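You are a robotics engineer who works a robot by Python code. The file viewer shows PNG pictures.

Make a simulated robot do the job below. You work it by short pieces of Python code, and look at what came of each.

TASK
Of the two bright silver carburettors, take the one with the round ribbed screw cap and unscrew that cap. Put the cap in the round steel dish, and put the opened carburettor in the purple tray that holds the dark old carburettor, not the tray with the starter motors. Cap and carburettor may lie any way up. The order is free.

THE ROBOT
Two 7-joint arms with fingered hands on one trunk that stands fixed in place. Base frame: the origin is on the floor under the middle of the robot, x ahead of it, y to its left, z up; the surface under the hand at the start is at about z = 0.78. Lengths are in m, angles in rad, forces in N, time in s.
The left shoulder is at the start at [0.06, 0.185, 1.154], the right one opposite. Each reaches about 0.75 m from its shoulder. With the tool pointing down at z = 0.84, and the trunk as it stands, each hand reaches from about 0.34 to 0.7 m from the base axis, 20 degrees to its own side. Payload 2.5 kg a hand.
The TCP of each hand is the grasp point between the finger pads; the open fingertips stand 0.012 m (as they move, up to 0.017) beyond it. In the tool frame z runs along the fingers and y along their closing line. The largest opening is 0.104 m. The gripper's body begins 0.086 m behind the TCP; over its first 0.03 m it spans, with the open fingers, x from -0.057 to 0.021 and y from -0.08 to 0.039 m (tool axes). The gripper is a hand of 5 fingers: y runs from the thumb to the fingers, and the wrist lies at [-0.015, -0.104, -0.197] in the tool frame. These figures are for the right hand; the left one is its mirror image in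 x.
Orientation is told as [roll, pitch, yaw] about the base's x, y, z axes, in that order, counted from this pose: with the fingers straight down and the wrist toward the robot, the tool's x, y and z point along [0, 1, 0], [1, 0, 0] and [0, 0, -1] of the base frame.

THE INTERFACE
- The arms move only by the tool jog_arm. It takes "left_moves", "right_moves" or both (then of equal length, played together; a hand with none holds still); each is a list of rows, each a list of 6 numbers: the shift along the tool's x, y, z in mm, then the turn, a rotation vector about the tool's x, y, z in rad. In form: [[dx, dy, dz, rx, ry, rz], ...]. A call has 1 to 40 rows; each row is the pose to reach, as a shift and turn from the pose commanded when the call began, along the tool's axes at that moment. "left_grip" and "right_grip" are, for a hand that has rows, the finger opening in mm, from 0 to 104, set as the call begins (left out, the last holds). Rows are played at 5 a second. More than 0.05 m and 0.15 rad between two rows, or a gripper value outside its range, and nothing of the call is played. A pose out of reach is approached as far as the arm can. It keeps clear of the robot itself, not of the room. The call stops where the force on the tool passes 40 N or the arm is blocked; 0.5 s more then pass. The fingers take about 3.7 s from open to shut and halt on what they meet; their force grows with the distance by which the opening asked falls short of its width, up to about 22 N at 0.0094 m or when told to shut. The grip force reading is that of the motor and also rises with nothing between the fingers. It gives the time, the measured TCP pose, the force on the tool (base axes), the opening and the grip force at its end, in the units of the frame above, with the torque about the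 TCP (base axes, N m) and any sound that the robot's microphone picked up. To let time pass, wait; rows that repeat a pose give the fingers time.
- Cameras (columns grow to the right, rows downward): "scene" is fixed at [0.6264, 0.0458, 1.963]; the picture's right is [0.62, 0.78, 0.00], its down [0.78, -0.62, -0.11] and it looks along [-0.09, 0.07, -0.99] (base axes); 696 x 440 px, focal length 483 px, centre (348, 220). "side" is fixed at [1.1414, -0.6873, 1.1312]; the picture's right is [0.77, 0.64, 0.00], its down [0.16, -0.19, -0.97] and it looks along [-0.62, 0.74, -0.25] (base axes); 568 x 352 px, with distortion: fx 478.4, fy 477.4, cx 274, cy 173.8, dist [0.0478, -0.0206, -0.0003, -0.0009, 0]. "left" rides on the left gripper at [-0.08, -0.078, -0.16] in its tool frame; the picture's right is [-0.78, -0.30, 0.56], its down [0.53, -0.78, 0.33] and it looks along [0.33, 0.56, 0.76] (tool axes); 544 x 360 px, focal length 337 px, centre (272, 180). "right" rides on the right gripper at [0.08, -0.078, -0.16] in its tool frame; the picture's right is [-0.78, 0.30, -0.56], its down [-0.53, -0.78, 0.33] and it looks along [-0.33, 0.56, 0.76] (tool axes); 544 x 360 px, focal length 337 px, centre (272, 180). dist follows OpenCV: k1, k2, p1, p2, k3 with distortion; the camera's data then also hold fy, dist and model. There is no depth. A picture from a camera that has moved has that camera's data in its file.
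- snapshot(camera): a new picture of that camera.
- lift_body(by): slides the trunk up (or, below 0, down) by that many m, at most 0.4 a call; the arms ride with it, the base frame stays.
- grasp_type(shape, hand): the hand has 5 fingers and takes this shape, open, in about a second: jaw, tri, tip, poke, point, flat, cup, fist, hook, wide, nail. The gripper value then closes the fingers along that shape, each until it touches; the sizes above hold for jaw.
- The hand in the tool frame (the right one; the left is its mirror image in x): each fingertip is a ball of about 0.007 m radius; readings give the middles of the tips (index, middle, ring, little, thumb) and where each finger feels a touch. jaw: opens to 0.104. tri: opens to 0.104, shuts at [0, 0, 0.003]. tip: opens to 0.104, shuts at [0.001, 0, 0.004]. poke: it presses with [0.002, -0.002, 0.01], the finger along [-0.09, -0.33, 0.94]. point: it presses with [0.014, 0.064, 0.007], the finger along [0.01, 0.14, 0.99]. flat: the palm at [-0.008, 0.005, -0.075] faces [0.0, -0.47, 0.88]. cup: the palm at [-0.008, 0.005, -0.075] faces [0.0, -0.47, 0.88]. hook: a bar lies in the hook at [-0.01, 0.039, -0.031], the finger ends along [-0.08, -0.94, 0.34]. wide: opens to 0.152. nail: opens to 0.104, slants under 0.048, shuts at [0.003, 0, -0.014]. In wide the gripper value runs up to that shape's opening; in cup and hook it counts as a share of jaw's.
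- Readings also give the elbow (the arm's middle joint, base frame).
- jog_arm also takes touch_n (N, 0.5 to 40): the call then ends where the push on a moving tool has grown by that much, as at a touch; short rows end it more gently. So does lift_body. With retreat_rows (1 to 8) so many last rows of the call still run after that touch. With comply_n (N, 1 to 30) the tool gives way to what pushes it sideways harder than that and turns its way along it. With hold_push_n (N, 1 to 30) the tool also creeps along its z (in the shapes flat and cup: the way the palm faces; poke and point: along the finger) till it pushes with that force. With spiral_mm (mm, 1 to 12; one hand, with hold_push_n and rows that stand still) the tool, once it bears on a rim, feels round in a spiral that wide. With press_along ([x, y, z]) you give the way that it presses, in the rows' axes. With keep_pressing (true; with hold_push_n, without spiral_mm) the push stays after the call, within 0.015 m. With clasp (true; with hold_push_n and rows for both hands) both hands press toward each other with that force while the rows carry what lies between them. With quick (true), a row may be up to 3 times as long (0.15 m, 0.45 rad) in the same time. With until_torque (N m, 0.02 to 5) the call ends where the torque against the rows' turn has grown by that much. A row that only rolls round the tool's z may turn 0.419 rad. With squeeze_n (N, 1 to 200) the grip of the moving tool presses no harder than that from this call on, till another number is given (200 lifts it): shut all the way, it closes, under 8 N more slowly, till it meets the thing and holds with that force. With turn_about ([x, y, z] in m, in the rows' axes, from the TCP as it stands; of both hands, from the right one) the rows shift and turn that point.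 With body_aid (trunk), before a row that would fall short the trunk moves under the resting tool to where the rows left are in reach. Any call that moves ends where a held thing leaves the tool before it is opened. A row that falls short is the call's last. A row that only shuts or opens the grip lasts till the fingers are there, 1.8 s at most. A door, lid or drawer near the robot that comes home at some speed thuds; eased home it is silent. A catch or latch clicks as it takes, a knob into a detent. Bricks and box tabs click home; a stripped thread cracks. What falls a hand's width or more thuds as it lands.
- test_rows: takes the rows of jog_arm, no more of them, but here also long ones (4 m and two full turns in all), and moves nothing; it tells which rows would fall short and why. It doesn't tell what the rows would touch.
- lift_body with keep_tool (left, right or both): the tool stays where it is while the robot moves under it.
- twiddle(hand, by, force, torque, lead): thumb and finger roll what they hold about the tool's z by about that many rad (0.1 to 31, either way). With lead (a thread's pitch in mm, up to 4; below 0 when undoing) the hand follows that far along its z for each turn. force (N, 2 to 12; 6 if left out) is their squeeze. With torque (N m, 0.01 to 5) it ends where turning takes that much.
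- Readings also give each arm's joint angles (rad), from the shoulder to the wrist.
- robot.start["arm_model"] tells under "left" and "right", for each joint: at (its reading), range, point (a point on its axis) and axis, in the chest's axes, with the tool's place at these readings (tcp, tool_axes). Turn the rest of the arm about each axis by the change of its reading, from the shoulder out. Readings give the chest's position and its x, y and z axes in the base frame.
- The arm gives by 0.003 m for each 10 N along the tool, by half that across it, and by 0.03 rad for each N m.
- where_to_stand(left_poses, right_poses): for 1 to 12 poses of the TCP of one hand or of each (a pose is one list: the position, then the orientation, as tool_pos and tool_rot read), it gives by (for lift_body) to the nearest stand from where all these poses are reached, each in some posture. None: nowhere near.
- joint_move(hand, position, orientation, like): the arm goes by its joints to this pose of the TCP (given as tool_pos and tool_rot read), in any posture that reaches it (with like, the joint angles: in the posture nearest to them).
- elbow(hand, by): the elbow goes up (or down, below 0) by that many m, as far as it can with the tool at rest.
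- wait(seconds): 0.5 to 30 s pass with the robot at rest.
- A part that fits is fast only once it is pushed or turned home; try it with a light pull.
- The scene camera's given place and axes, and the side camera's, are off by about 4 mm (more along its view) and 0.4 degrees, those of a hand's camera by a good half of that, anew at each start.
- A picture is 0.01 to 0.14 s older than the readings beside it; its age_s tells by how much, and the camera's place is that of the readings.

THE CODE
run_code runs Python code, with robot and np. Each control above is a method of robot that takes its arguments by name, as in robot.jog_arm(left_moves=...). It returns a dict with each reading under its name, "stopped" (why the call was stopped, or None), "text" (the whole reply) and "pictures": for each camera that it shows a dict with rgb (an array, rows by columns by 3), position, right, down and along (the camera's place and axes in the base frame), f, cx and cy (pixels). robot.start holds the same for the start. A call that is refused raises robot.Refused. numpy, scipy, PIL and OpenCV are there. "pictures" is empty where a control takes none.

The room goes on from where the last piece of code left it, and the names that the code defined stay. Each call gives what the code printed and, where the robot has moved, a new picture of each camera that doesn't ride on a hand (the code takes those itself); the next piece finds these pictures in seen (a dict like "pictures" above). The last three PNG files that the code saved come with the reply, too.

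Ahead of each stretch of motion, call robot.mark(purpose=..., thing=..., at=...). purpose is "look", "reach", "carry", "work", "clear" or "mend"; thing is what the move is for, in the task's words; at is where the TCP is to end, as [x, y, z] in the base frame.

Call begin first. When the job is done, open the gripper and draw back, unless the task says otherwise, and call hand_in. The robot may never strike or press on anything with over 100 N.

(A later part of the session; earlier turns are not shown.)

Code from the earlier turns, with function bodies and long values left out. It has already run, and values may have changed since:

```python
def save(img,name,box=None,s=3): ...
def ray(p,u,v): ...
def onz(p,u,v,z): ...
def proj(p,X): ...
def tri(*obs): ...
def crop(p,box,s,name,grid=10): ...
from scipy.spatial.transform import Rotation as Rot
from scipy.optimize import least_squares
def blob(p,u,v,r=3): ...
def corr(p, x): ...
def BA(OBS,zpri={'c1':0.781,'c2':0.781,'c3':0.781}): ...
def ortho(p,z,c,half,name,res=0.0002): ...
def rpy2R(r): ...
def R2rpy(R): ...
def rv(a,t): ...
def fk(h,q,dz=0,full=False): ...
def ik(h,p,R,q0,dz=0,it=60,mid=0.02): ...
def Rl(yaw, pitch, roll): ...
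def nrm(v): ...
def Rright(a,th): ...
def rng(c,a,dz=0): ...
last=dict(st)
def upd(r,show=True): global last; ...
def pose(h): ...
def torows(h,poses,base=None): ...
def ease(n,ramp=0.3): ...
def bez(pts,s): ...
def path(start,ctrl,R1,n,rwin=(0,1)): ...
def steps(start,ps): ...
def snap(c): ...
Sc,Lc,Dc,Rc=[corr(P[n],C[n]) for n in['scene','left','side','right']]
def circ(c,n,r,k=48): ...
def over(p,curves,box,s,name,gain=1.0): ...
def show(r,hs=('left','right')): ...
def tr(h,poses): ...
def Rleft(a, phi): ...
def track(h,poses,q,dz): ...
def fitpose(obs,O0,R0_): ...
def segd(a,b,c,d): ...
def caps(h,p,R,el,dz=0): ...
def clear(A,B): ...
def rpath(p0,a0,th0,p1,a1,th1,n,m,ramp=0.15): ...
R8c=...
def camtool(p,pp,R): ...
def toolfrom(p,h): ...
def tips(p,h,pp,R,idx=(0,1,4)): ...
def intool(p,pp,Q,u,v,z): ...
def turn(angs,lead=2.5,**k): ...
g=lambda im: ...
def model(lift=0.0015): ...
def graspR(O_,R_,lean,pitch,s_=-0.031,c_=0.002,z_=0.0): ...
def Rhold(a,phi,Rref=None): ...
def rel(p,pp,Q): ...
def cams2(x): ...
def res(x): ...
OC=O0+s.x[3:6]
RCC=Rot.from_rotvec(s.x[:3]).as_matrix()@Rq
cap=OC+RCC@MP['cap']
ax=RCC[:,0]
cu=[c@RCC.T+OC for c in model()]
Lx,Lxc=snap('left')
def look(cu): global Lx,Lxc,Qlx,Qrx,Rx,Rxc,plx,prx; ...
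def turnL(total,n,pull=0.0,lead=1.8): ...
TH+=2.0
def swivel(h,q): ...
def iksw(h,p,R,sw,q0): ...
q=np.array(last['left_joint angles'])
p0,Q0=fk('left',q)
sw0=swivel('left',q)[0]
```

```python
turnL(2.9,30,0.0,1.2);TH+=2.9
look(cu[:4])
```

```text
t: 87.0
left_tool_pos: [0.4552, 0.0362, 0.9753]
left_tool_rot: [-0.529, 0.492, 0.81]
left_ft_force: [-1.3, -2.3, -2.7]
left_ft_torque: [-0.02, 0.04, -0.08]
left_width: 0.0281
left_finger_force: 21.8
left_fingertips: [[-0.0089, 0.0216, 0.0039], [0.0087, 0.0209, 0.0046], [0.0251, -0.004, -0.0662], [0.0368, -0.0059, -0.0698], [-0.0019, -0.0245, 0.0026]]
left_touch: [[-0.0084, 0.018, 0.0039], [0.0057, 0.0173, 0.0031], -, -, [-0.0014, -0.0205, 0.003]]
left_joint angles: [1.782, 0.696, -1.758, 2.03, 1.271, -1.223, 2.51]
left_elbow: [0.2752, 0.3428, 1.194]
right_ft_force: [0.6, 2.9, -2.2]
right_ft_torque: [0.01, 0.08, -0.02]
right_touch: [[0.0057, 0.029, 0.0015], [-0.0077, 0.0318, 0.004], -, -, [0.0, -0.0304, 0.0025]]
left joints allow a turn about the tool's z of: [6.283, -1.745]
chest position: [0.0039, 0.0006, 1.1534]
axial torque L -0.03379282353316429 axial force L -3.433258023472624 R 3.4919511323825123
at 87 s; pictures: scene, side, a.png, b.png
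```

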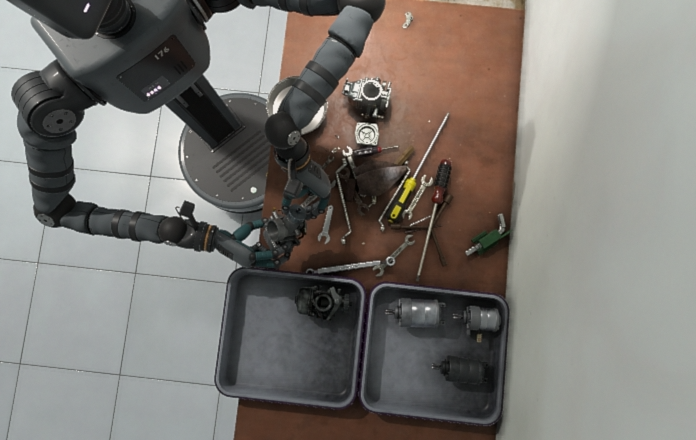

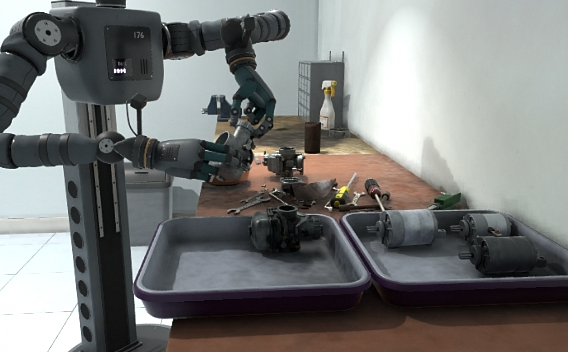

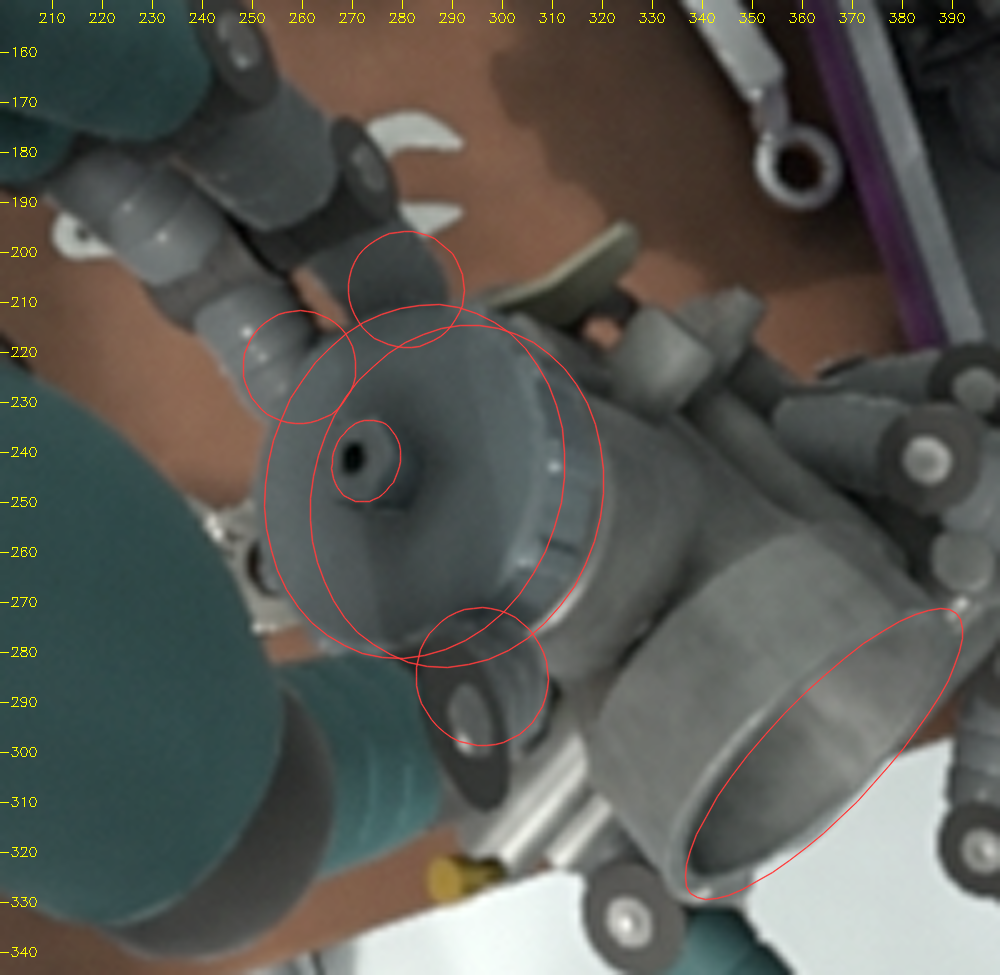

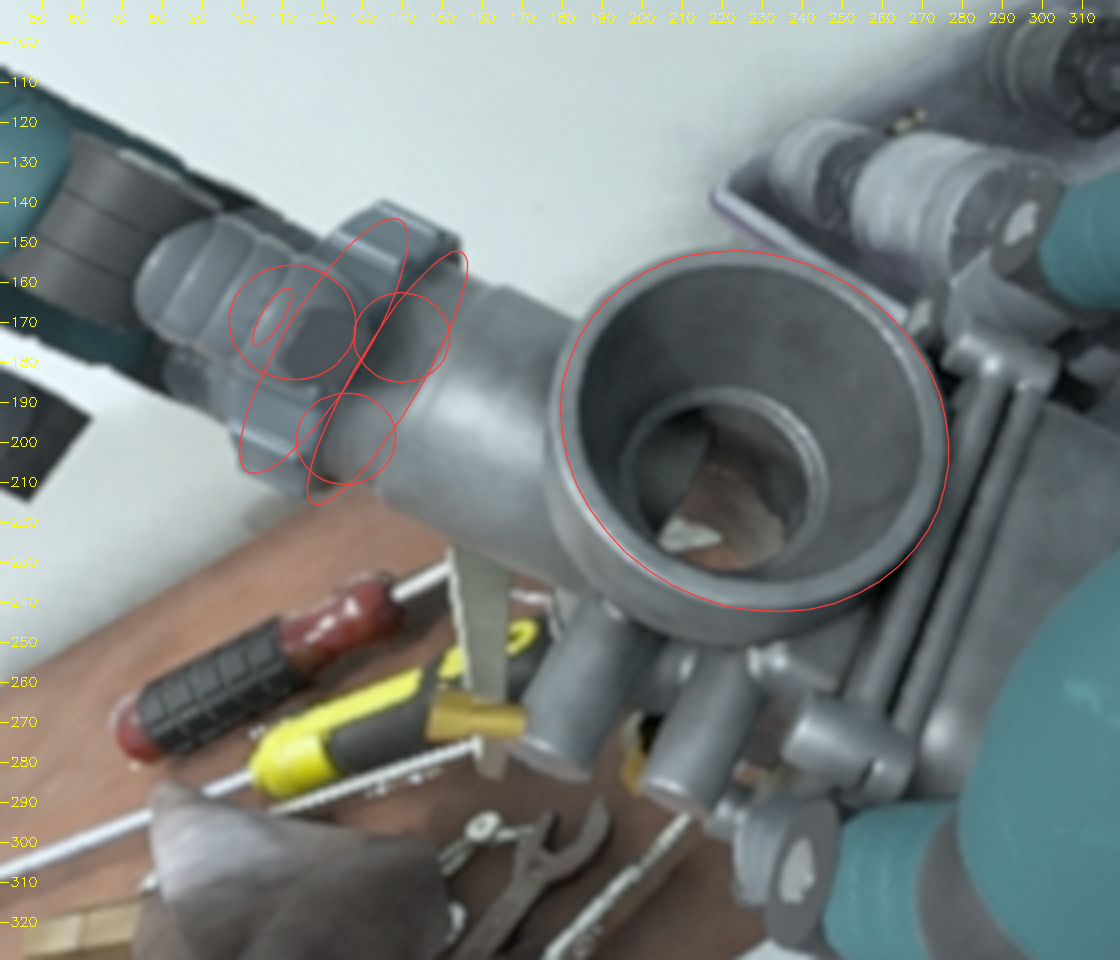

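```python
turnL(1.25,13,0.0,1.0);TH+=1.25
look(cu[:4])
```

```text
t: 89.8
left_tool_pos: [0.4553, 0.0357, 0.9757]
left_tool_rot: [0.382, 0.611, 2.313]
left_ft_force: [-0.9, -2.4, -1.6]
left_ft_torque: [-0.12, -0.01, -0.03]
left_width: 0.028
left_finger_force: 22.3
left_fingertips: [[-0.0089, 0.0216, 0.0039], [0.0085, 0.0208, 0.0035], [0.0251, -0.004, -0.0662], [0.0368, -0.0059, -0.0698], [0.0, -0.0243, 0.0029]]
left_touch: [[-0.0079, 0.0183, 0.0048], [0.0061, 0.0167, 0.0043], -, -, [-0.001, -0.0205, 0.003]]
left_joint angles: [1.719, 0.445, -1.663, 1.372, 2.012, -1.611, 3.012]
left_elbow: [0.3104, 0.2808, 1.1902]
right_ft_force: [1.7, 3.5, -3.6]
right_ft_torque: [-0.02, 0.11, -0.11]
right_touch: [[0.0058, 0.0286, 0.0005], [-0.0082, 0.0321, 0.0045], -, -, [-0.0004, -0.0306, 0.0021]]
left joints allow a turn about the tool's z of: [6.283, -0.524]
chest position: [0.0043, 0.0004, 1.1533]
axial torque L -0.019846209020888093 axial force L -2.689717919074812 R 2.722122542478655
at 90 s; pictures: scene, side, a.png, b.png
```

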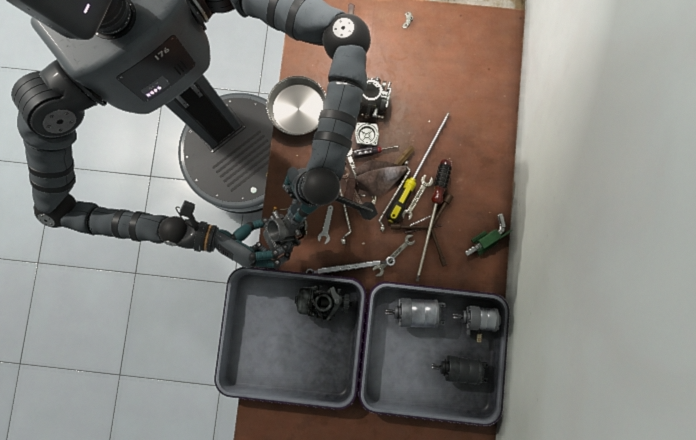

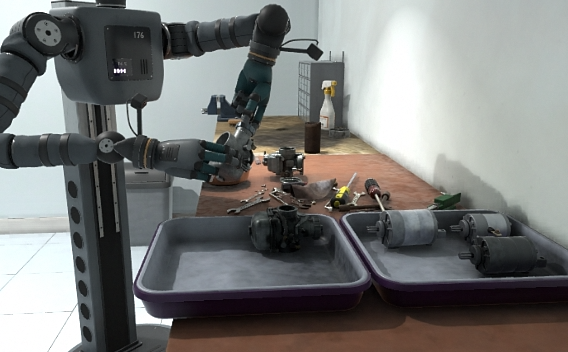

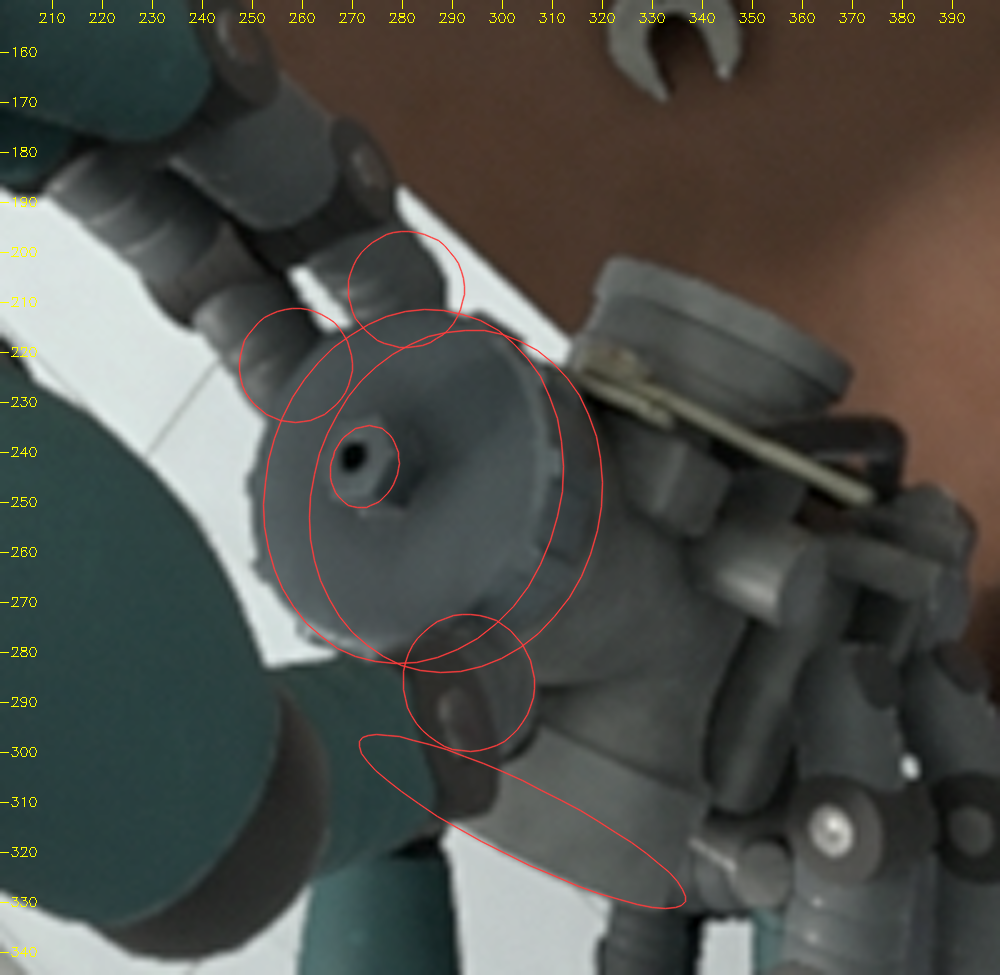

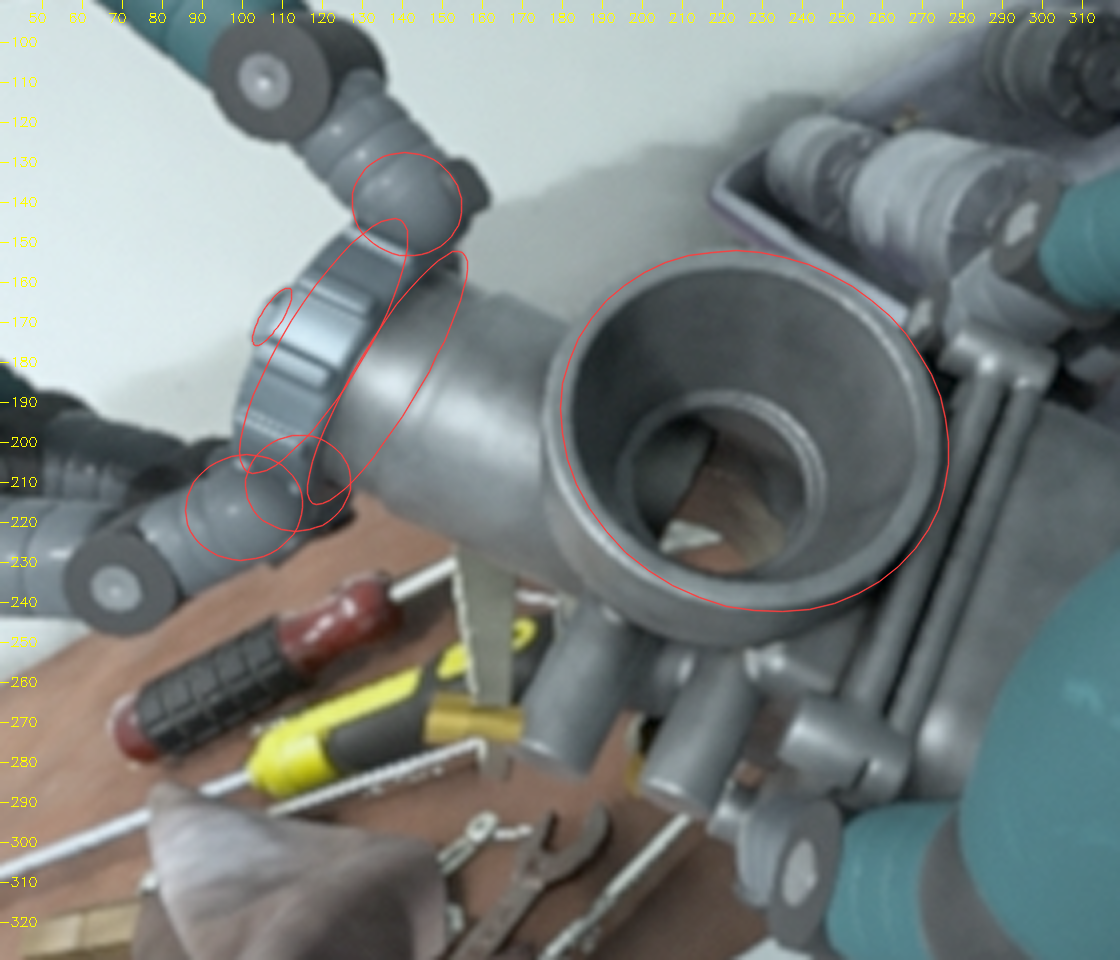

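```python
r=robot.jog_arm(left_moves=[[0,0,1.5,0,0,0],[0,0,2.2,0,0,0],[0,0,2.2,0,0,0],[0,0,2.2,0,0,0]],left_grip=66); upd(r,False)
print(r['stopped'],last['left_width'],r.get('left_touch'),last['right_ft_force'],r.get('right_touch'))
if r['stopped'] is None and last['left_width']>0.055:
    zs=list(45*ease(6))+[45]*34
    a_=[0,0,0,0.03,0.1,0.22]+list(0.22+np.cumsum([0.17]+[0.2]*28+[0.19,0.17,0.13,0.08,0.03]))
    rows=[[0,0,-float(z),0,0,float(a)] for z,a in zip(zs,a_)]
    t=robot.test_rows(left_moves=rows);print(t['text'][:300],a_[-1])
    if t['text'].startswith('every'):
        show(robot.jog_arm(left_moves=rows),['left','right_ft','right_touch']);TH-=a_[-1]
look(cu[:4]);print(TH,swivel('left',last['left_joint angles']))
```

```text
None 0.0651 None [-0.4, -0.6, -4.1] [[0.0066, 0.0294, -0.0001], [-0.0083, 0.0324, 0.0035], None, None, [-0.004, -0.0312, 0.0024]]
every row is in reach
left fingertips at the last pose, as now bent (base frame): [[0.45, 0.092, 0.979], [0.432, 0.089, 0.98], [0.426, 0.091, 1.061], [0.415, 0.091, 1.067], [0.464, 0.034, 1.031]] 6.590000000000003
t: 99.6
left_tool_pos: [0.4522, 0.066, 1.0081]
left_tool_rot: [0.158, 0.685, 1.941]
left_ft_force: [0.4, 0.0, -0.4]
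left_ft_torque: [0.04, 0.01, 0.01]
left_width: 0.0678
left_finger_force: 0.1
left_fingertips: [[-0.009, 0.0399, 0.003], [0.0092, 0.0409, 0.0034], [0.025, -0.007, -0.0562], [0.0366, -0.0076, -0.0619], [0.0001, -0.0417, 0.0029]]
left_joint angles: [2.075, 0.51, -2.026, 1.566, -1.0, 1.4, -0.405]
left_elbow: [0.28, 0.3019, 1.2654]
right_ft_force: [0.4, 0.5, -4.2]
right_ft_torque: [-0.05, -0.04, -0.02]
right_touch: [[0.006, 0.0288, 0.0008], [-0.0088, 0.0319, 0.0046], -, -, [-0.0013, -0.032, 0.0026]]
left joints allow a turn about the tool's z of: [4.363, -6.283]
chest position: [0.0042, 0.0, 1.1526]
1.8599999999999977 (np.float64(2.0068593864641544), array([0.2791, 0.3013, 1.2642]))
at 100 s; pictures: scene, side, a.png, b.png
```

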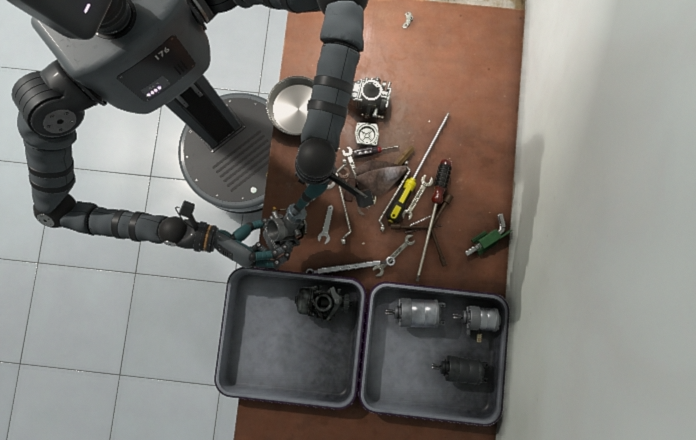

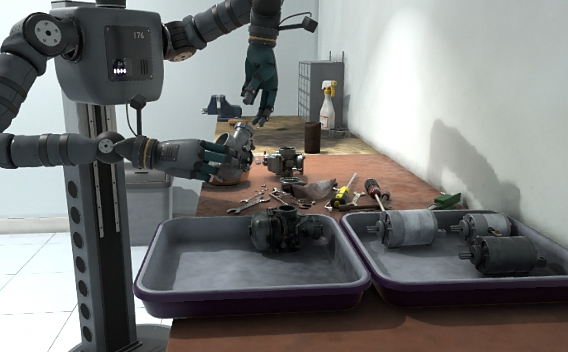

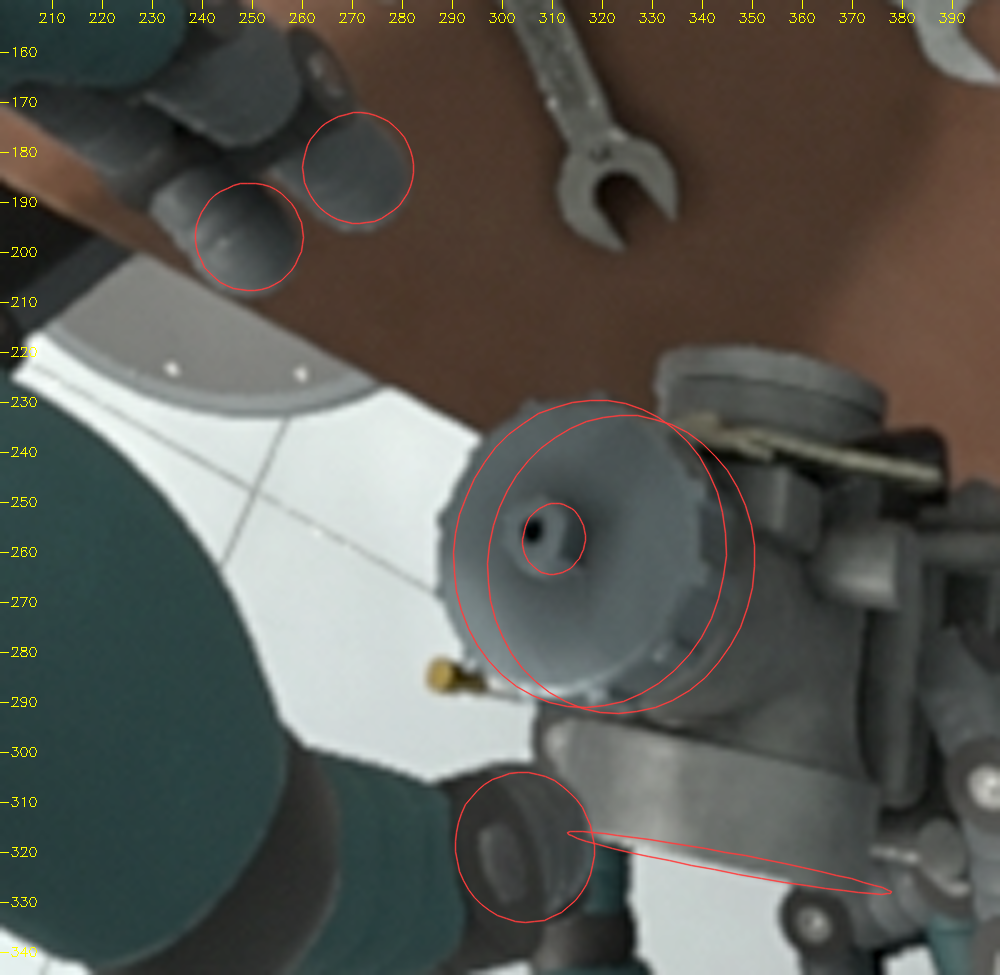

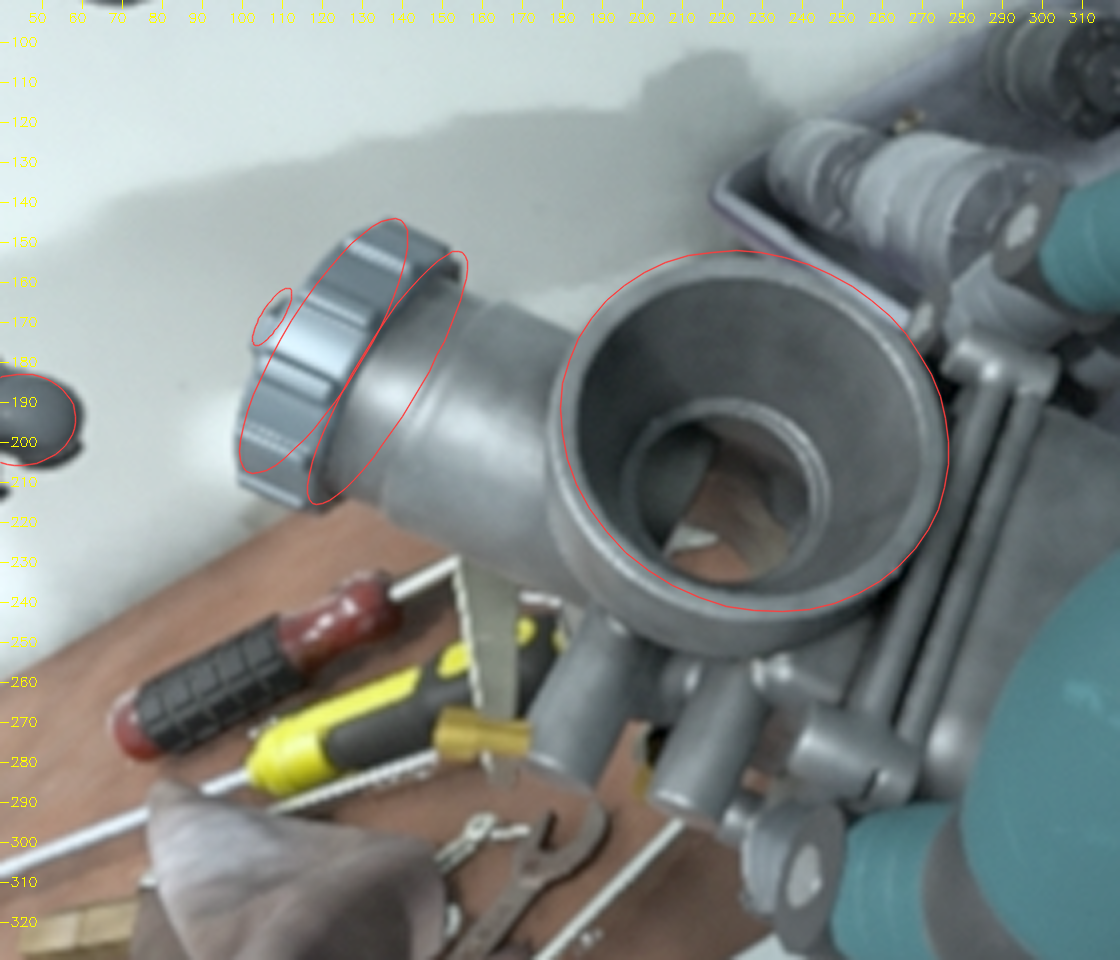

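```python
zn=(Qlx.T@(cap+0.0016*ax-plx))[2]-0.0133
nipw=plx+Qlx@intool(Lxc,plx,Qlx,306,256,zn)
cap2=nipw-0.0133*ax;print(cap2-cap)
cap2=0.6*cap2+0.4*(cap+0.0016*ax+[-0.0012,0,0])
cu=[c@RCC.T+OC+(cap2-cap-0.0016*ax) for c in model(0.0031)]
PGl=cap2+0.0035*ax
n=16;e1=list(ease(14,0.2))+[1,1];e2=[0]*5+list(ease(11))
thc=TH
ps=[(plx+(PGl-plx)*k2,Rright(ax,thc+(0.3-thc)*k1)) for k1,k2 in zip(e1,e2)]
print(steps((plx,Qlx),ps))
robot.mark(purpose='reach',thing='round ribbed screw cap',at=[float(v) for v in PGl])
show(robot.jog_arm(left_moves=torows('left',ps,((plx+pose('left')[0])/2,Qlx)),left_grip=62),['left','right_ft','right_touch']);TH=0.3
look(cu[:4]);print(Qlx.T@(cap2-plx),Qlx.T@ax,swivel('left',last['left_joint angles']))
```

```text
[-0.0022  0.0016  0.0005]
(np.float64(0.005104772950915578), 0.1298193629593523)
t: 102.9
left_tool_pos: [0.455, 0.0346, 0.9759]
left_tool_rot: [-0.695, 0.134, 0.279]
left_ft_force: [-0.4, 0.6, -0.5]
left_ft_torque: [0.0, -0.02, 0.0]
left_width: 0.0631
left_finger_force: 0.0
left_fingertips: [[-0.0087, 0.0387, 0.0047], [0.0088, 0.038, 0.0036], [0.0251, -0.0068, -0.0551], [0.036, -0.0084, -0.0627], [0.0003, -0.0392, 0.0029]]
left_joint angles: [2.005, 0.791, -2.171, 2.192, -2.349, 0.742, -0.75]
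left_elbow: [0.2468, 0.3634, 1.2273]
right_ft_force: [-0.7, 0.6, -4.1]
right_ft_torque: [-0.03, 0.02, -0.03]
right_touch: [[0.006, 0.0282, 0.002], [-0.009, 0.0328, 0.0037], -, -, [-0.0014, -0.0321, 0.0036]]
left joints allow a turn about the tool's z of: [2.967, -6.283]
chest position: [0.0041, -0.0003, 1.1526]
[0.0004 0.0005 0.0038] [-0.0003 -0.0019 -1.    ] (np.float64(1.971383262456328), array([0.2485, 0.3655, 1.2284]))
at 103 s; pictures: scene, side, a.png, b.png
```

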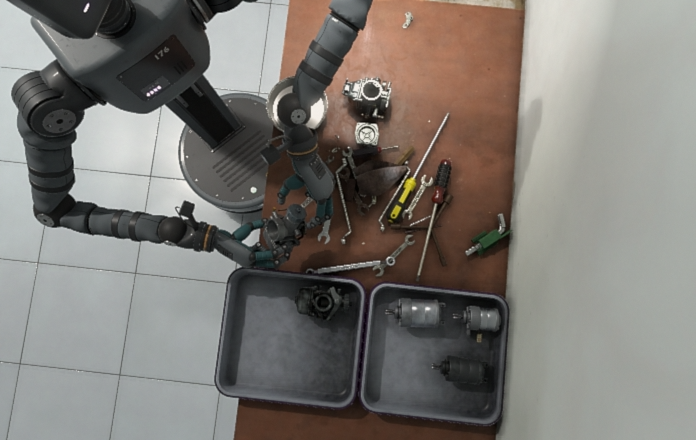

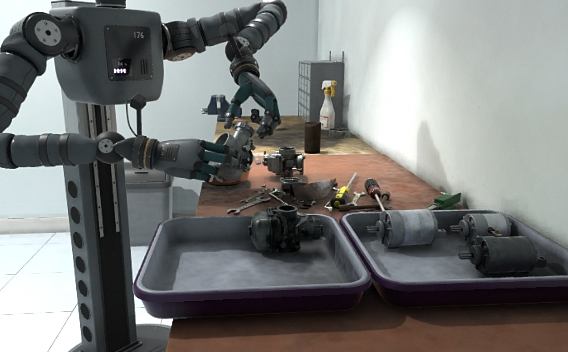

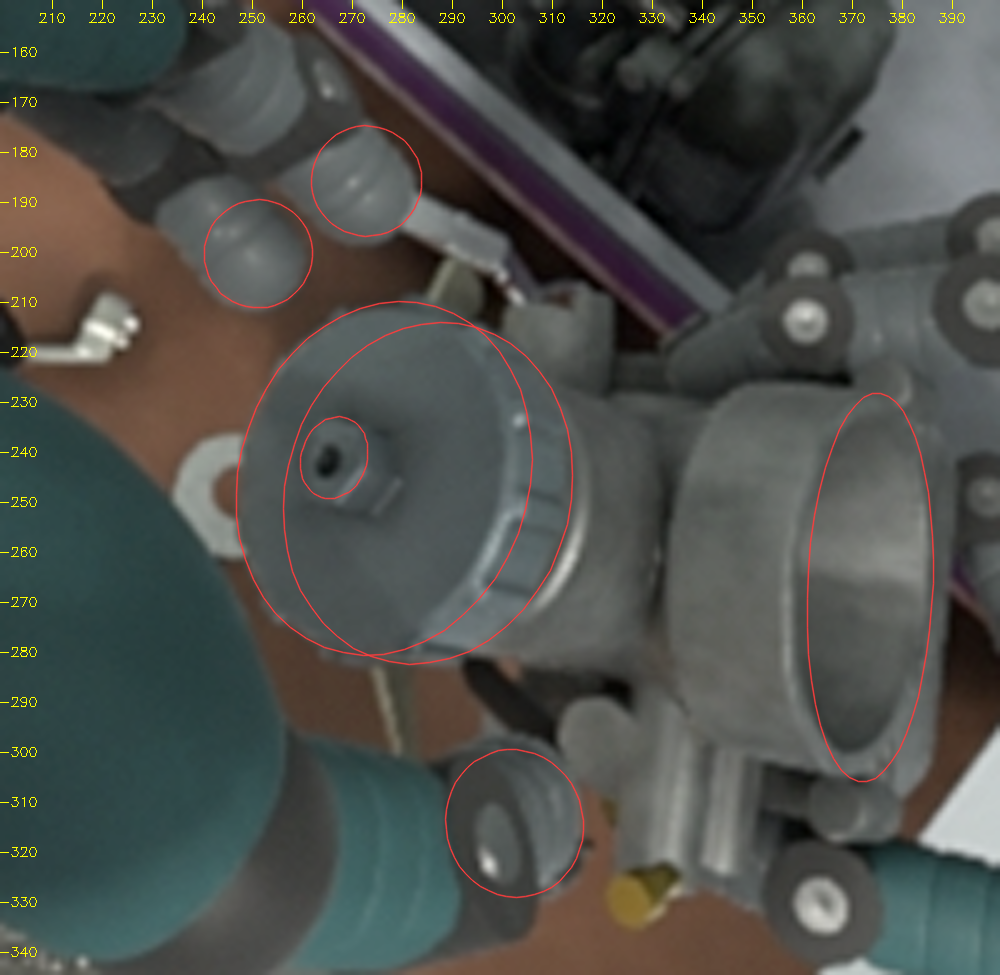

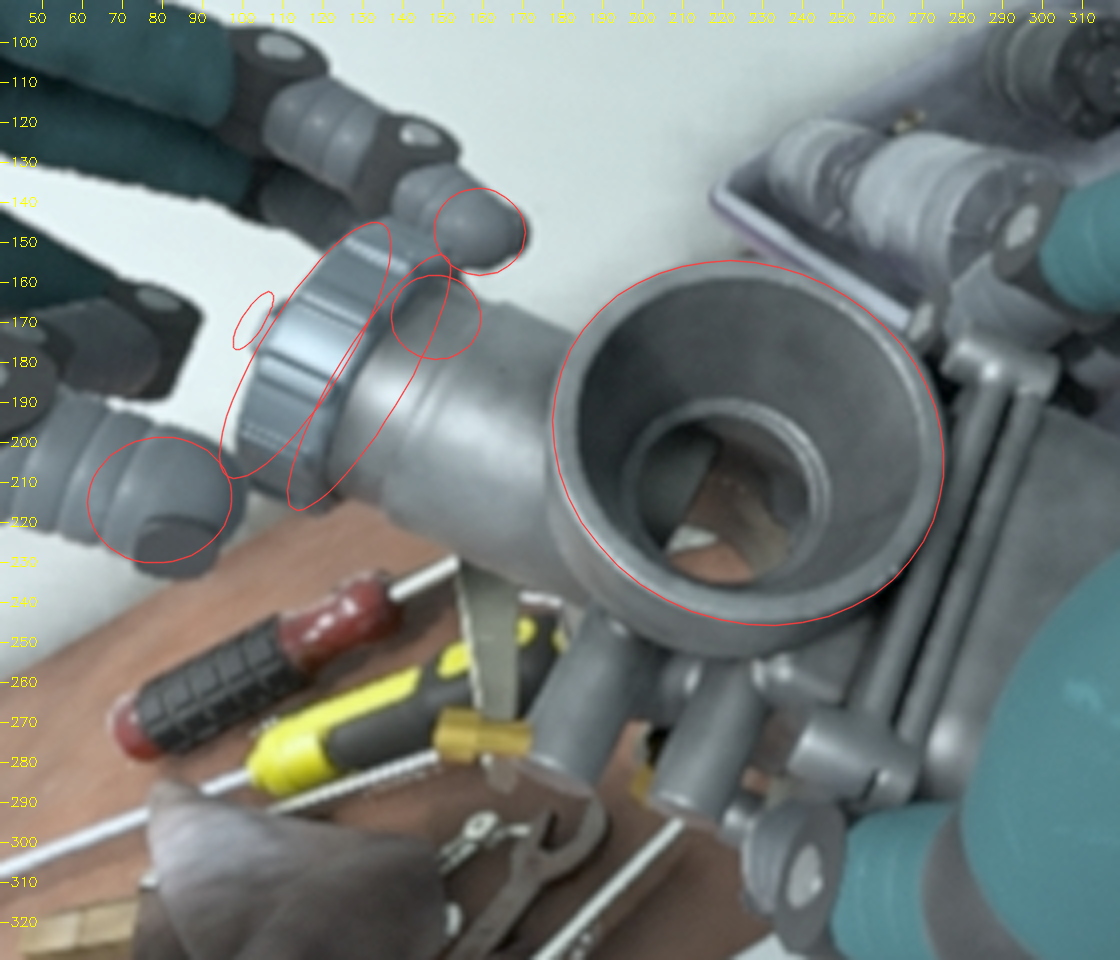

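```python
r=show(robot.jog_arm(left_moves=[[1.4,0.6,1.0,0,0,0]]*7,left_grip=0),['left_touch','left_finger_f','left_mean','right_mean'])
tc=r.get('left_touch')
if r['stopped'] is None and tc and all(tc[i] for i in(0,1,4)):
    robot.mark(purpose='work',thing='round ribbed screw cap',at=[float(v) for v in PGl+0.004*ax])
    turnL(2.1,18,2.2,1.2);TH+=2.1
look(cu[:4])
```

```text
t: 104.7
left_mean force: [0.27, -0.18, 0.05]
left_finger_force: 22.2
left_touch: [[-0.0084, 0.0188, 0.0054], [0.0063, 0.0182, 0.0039], -, -, [-0.0007, -0.0197, 0.0028]]
right_mean force: [-0.3, 0.0, -4.41]
left joints allow a turn about the tool's z of: [2.967, -6.283]
chest position: [0.0041, -0.0002, 1.1526]
t: 108.8
left_tool_pos: [0.4549, 0.036, 0.9764]
left_tool_rot: [0.52, 0.502, 2.569]
left_ft_force: [-0.1, -0.8, 0.1]
left_ft_torque: [0.02, 0.01, 0.04]
left_width: 0.0274
left_finger_force: 21.9
left_fingertips: [[-0.0089, 0.0211, 0.0044], [0.0087, 0.0203, 0.0044], [0.025, -0.0032, -0.0656], [0.0366, -0.0057, -0.0697], [-0.0006, -0.0253, 0.0029]]
left_touch: [[-0.0072, 0.0169, 0.0036], [0.0065, 0.017, 0.0036], -, -, [-0.0004, -0.0212, 0.0038]]
left_joint angles: [1.857, 0.387, -1.953, 1.248, -0.787, 1.529, -0.127]
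left_elbow: [0.3083, 0.2677, 1.219]
right_ft_force: [0.1, 0.4, -4.3]
right_ft_torque: [-0.05, 0.01, -0.02]
right_touch: [[0.0062, 0.0287, 0.0012], [-0.0082, 0.0323, 0.0048], -, -, [0.0003, -0.0313, 0.0028]]
left joints allow a turn about the tool's z of: [5.061, -6.283]
chest position: [0.0046, -0.0006, 1.1527]
axial torque L 0.035357629981307884 axial force L -0.42914196393127224 R 0.3250708254250923
at 109 s; pictures: scene, side, a.png, b.png
```

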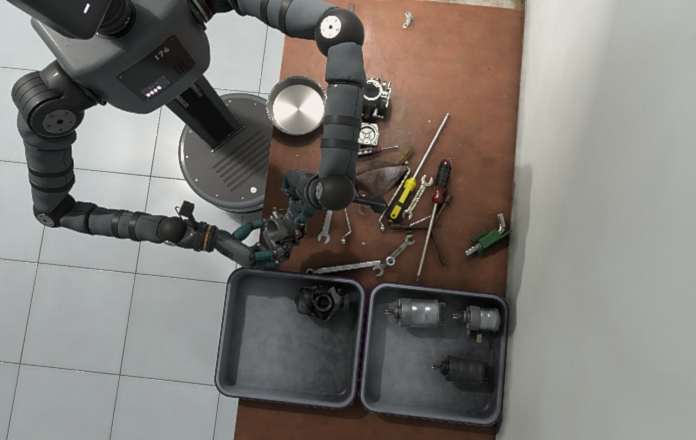

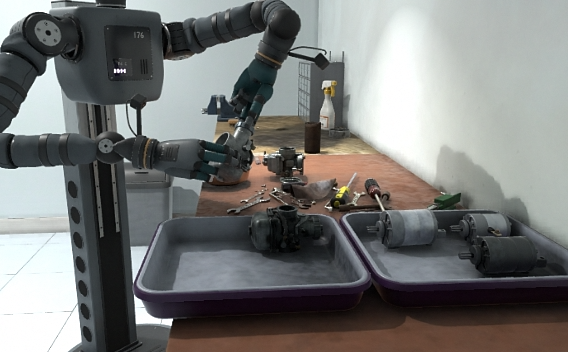

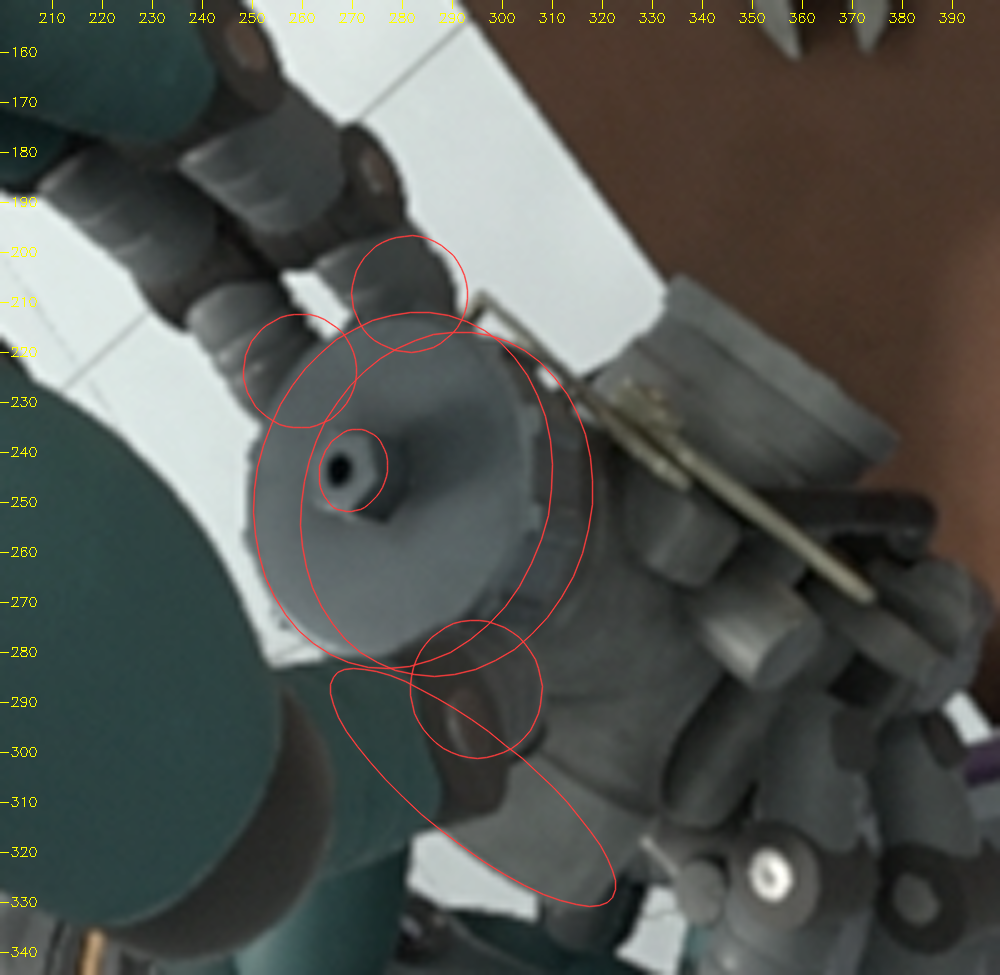

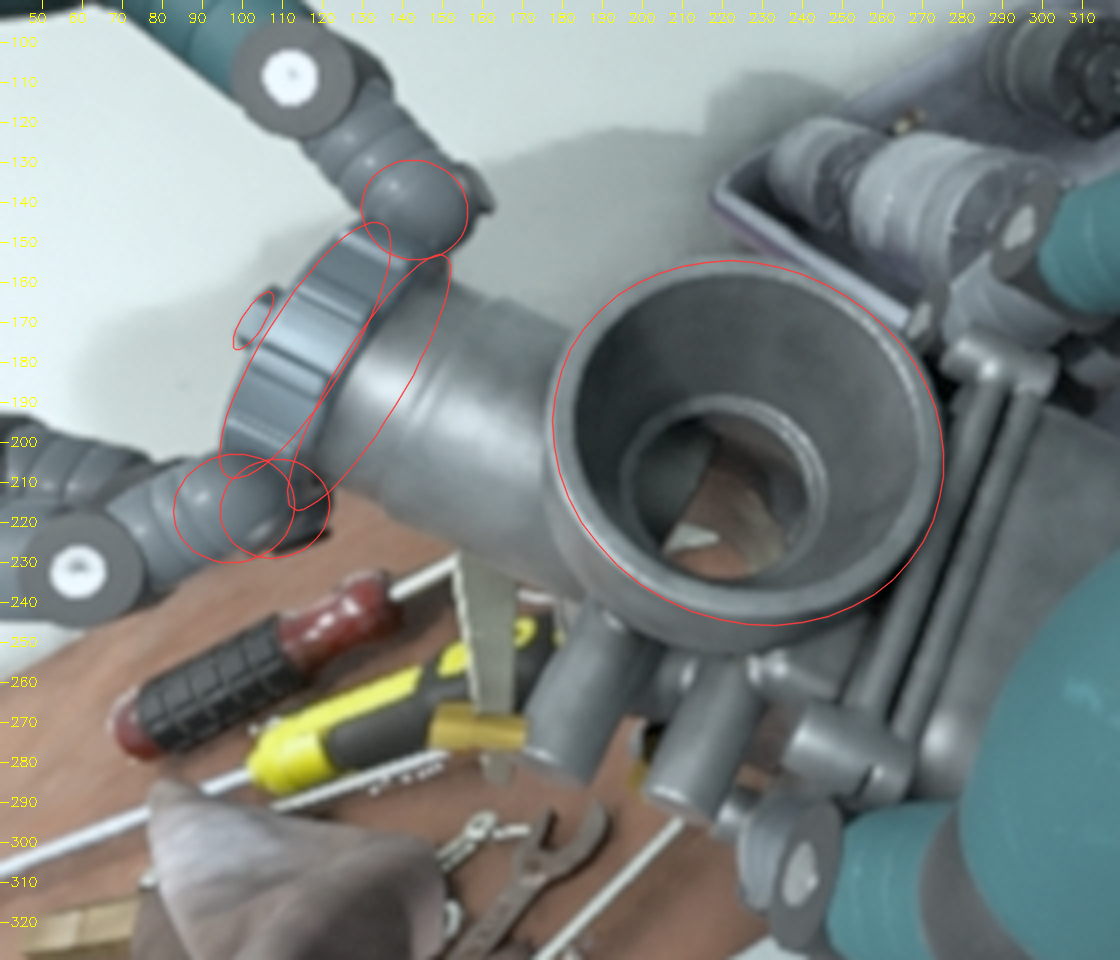

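```python
show(robot.jog_arm(left_moves=[[0,0,-z,0,0,0] for z in[1.5,3.5,6,10,14.5,19,24,28,30]],touch_n=4),['left','right_ft','right_touch'])
look([])
print(tri((Sc,298.1,108.4),(R8c,133.3,136.3)))
for z in[0.81,0.815,0.82]:
    pts=np.array([onz(Sc,u,v,z) for u,v in[(266.3,106),(327.7,104),(297,75.8),(296.5,135)]]); print(z,pts.mean(0),np.linalg.norm(pts[0]-pts[1]),proj(Dc,pts.mean(0)))
```

```text
t: 111.0
left_tool_pos: [0.4532, 0.0561, 0.9977]
left_tool_rot: [0.52, 0.502, 2.569]
left_ft_force: [1.0, 0.2, 0.6]
left_ft_torque: [0.0, -0.02, -0.02]
left_width: 0.0275
left_finger_force: 22.0
left_fingertips: [[-0.0105, 0.0207, 0.004], [0.01, 0.0202, 0.0038], [0.025, -0.0032, -0.0656], [0.0366, -0.0057, -0.0697], [-0.0013, -0.0253, 0.0032]]
left_touch: [[-0.0079, 0.0173, 0.0039], [0.0076, 0.0161, 0.0032], -, -, [-0.0012, -0.0216, 0.0034]]
left_joint angles: [1.904, 0.445, -1.941, 1.272, -0.78, 1.587, -0.134]
left_elbow: [0.2995, 0.2843, 1.2266]
right_ft_force: [0.1, 0.6, -3.0]
right_ft_torque: [-0.01, -0.01, -0.02]
right_touch: [[0.0061, 0.0273, 0.0014], [-0.0085, 0.0312, 0.0051], -, -, [-0.0016, -0.031, 0.0021]]
left joints allow a turn about the tool's z of: [4.887, -6.283]
chest position: [0.0046, -0.0005, 1.1527]
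(array([0.2229, 0.1969, 0.7951]), [0.0001, 0.0001])
0.81 [0.2194 0.1978 0.81  ] 0.15191583688207616 [223.9131 171.8037]
0.815 [0.2212 0.1971 0.815 ] 0.15125791771484426 [224.1421 170.1807]
0.82 [0.223  0.1964 0.82  ] 0.1505999985476125 [224.3721 168.5507]
at 111 s; pictures: scene, side, a.png, b.png
```

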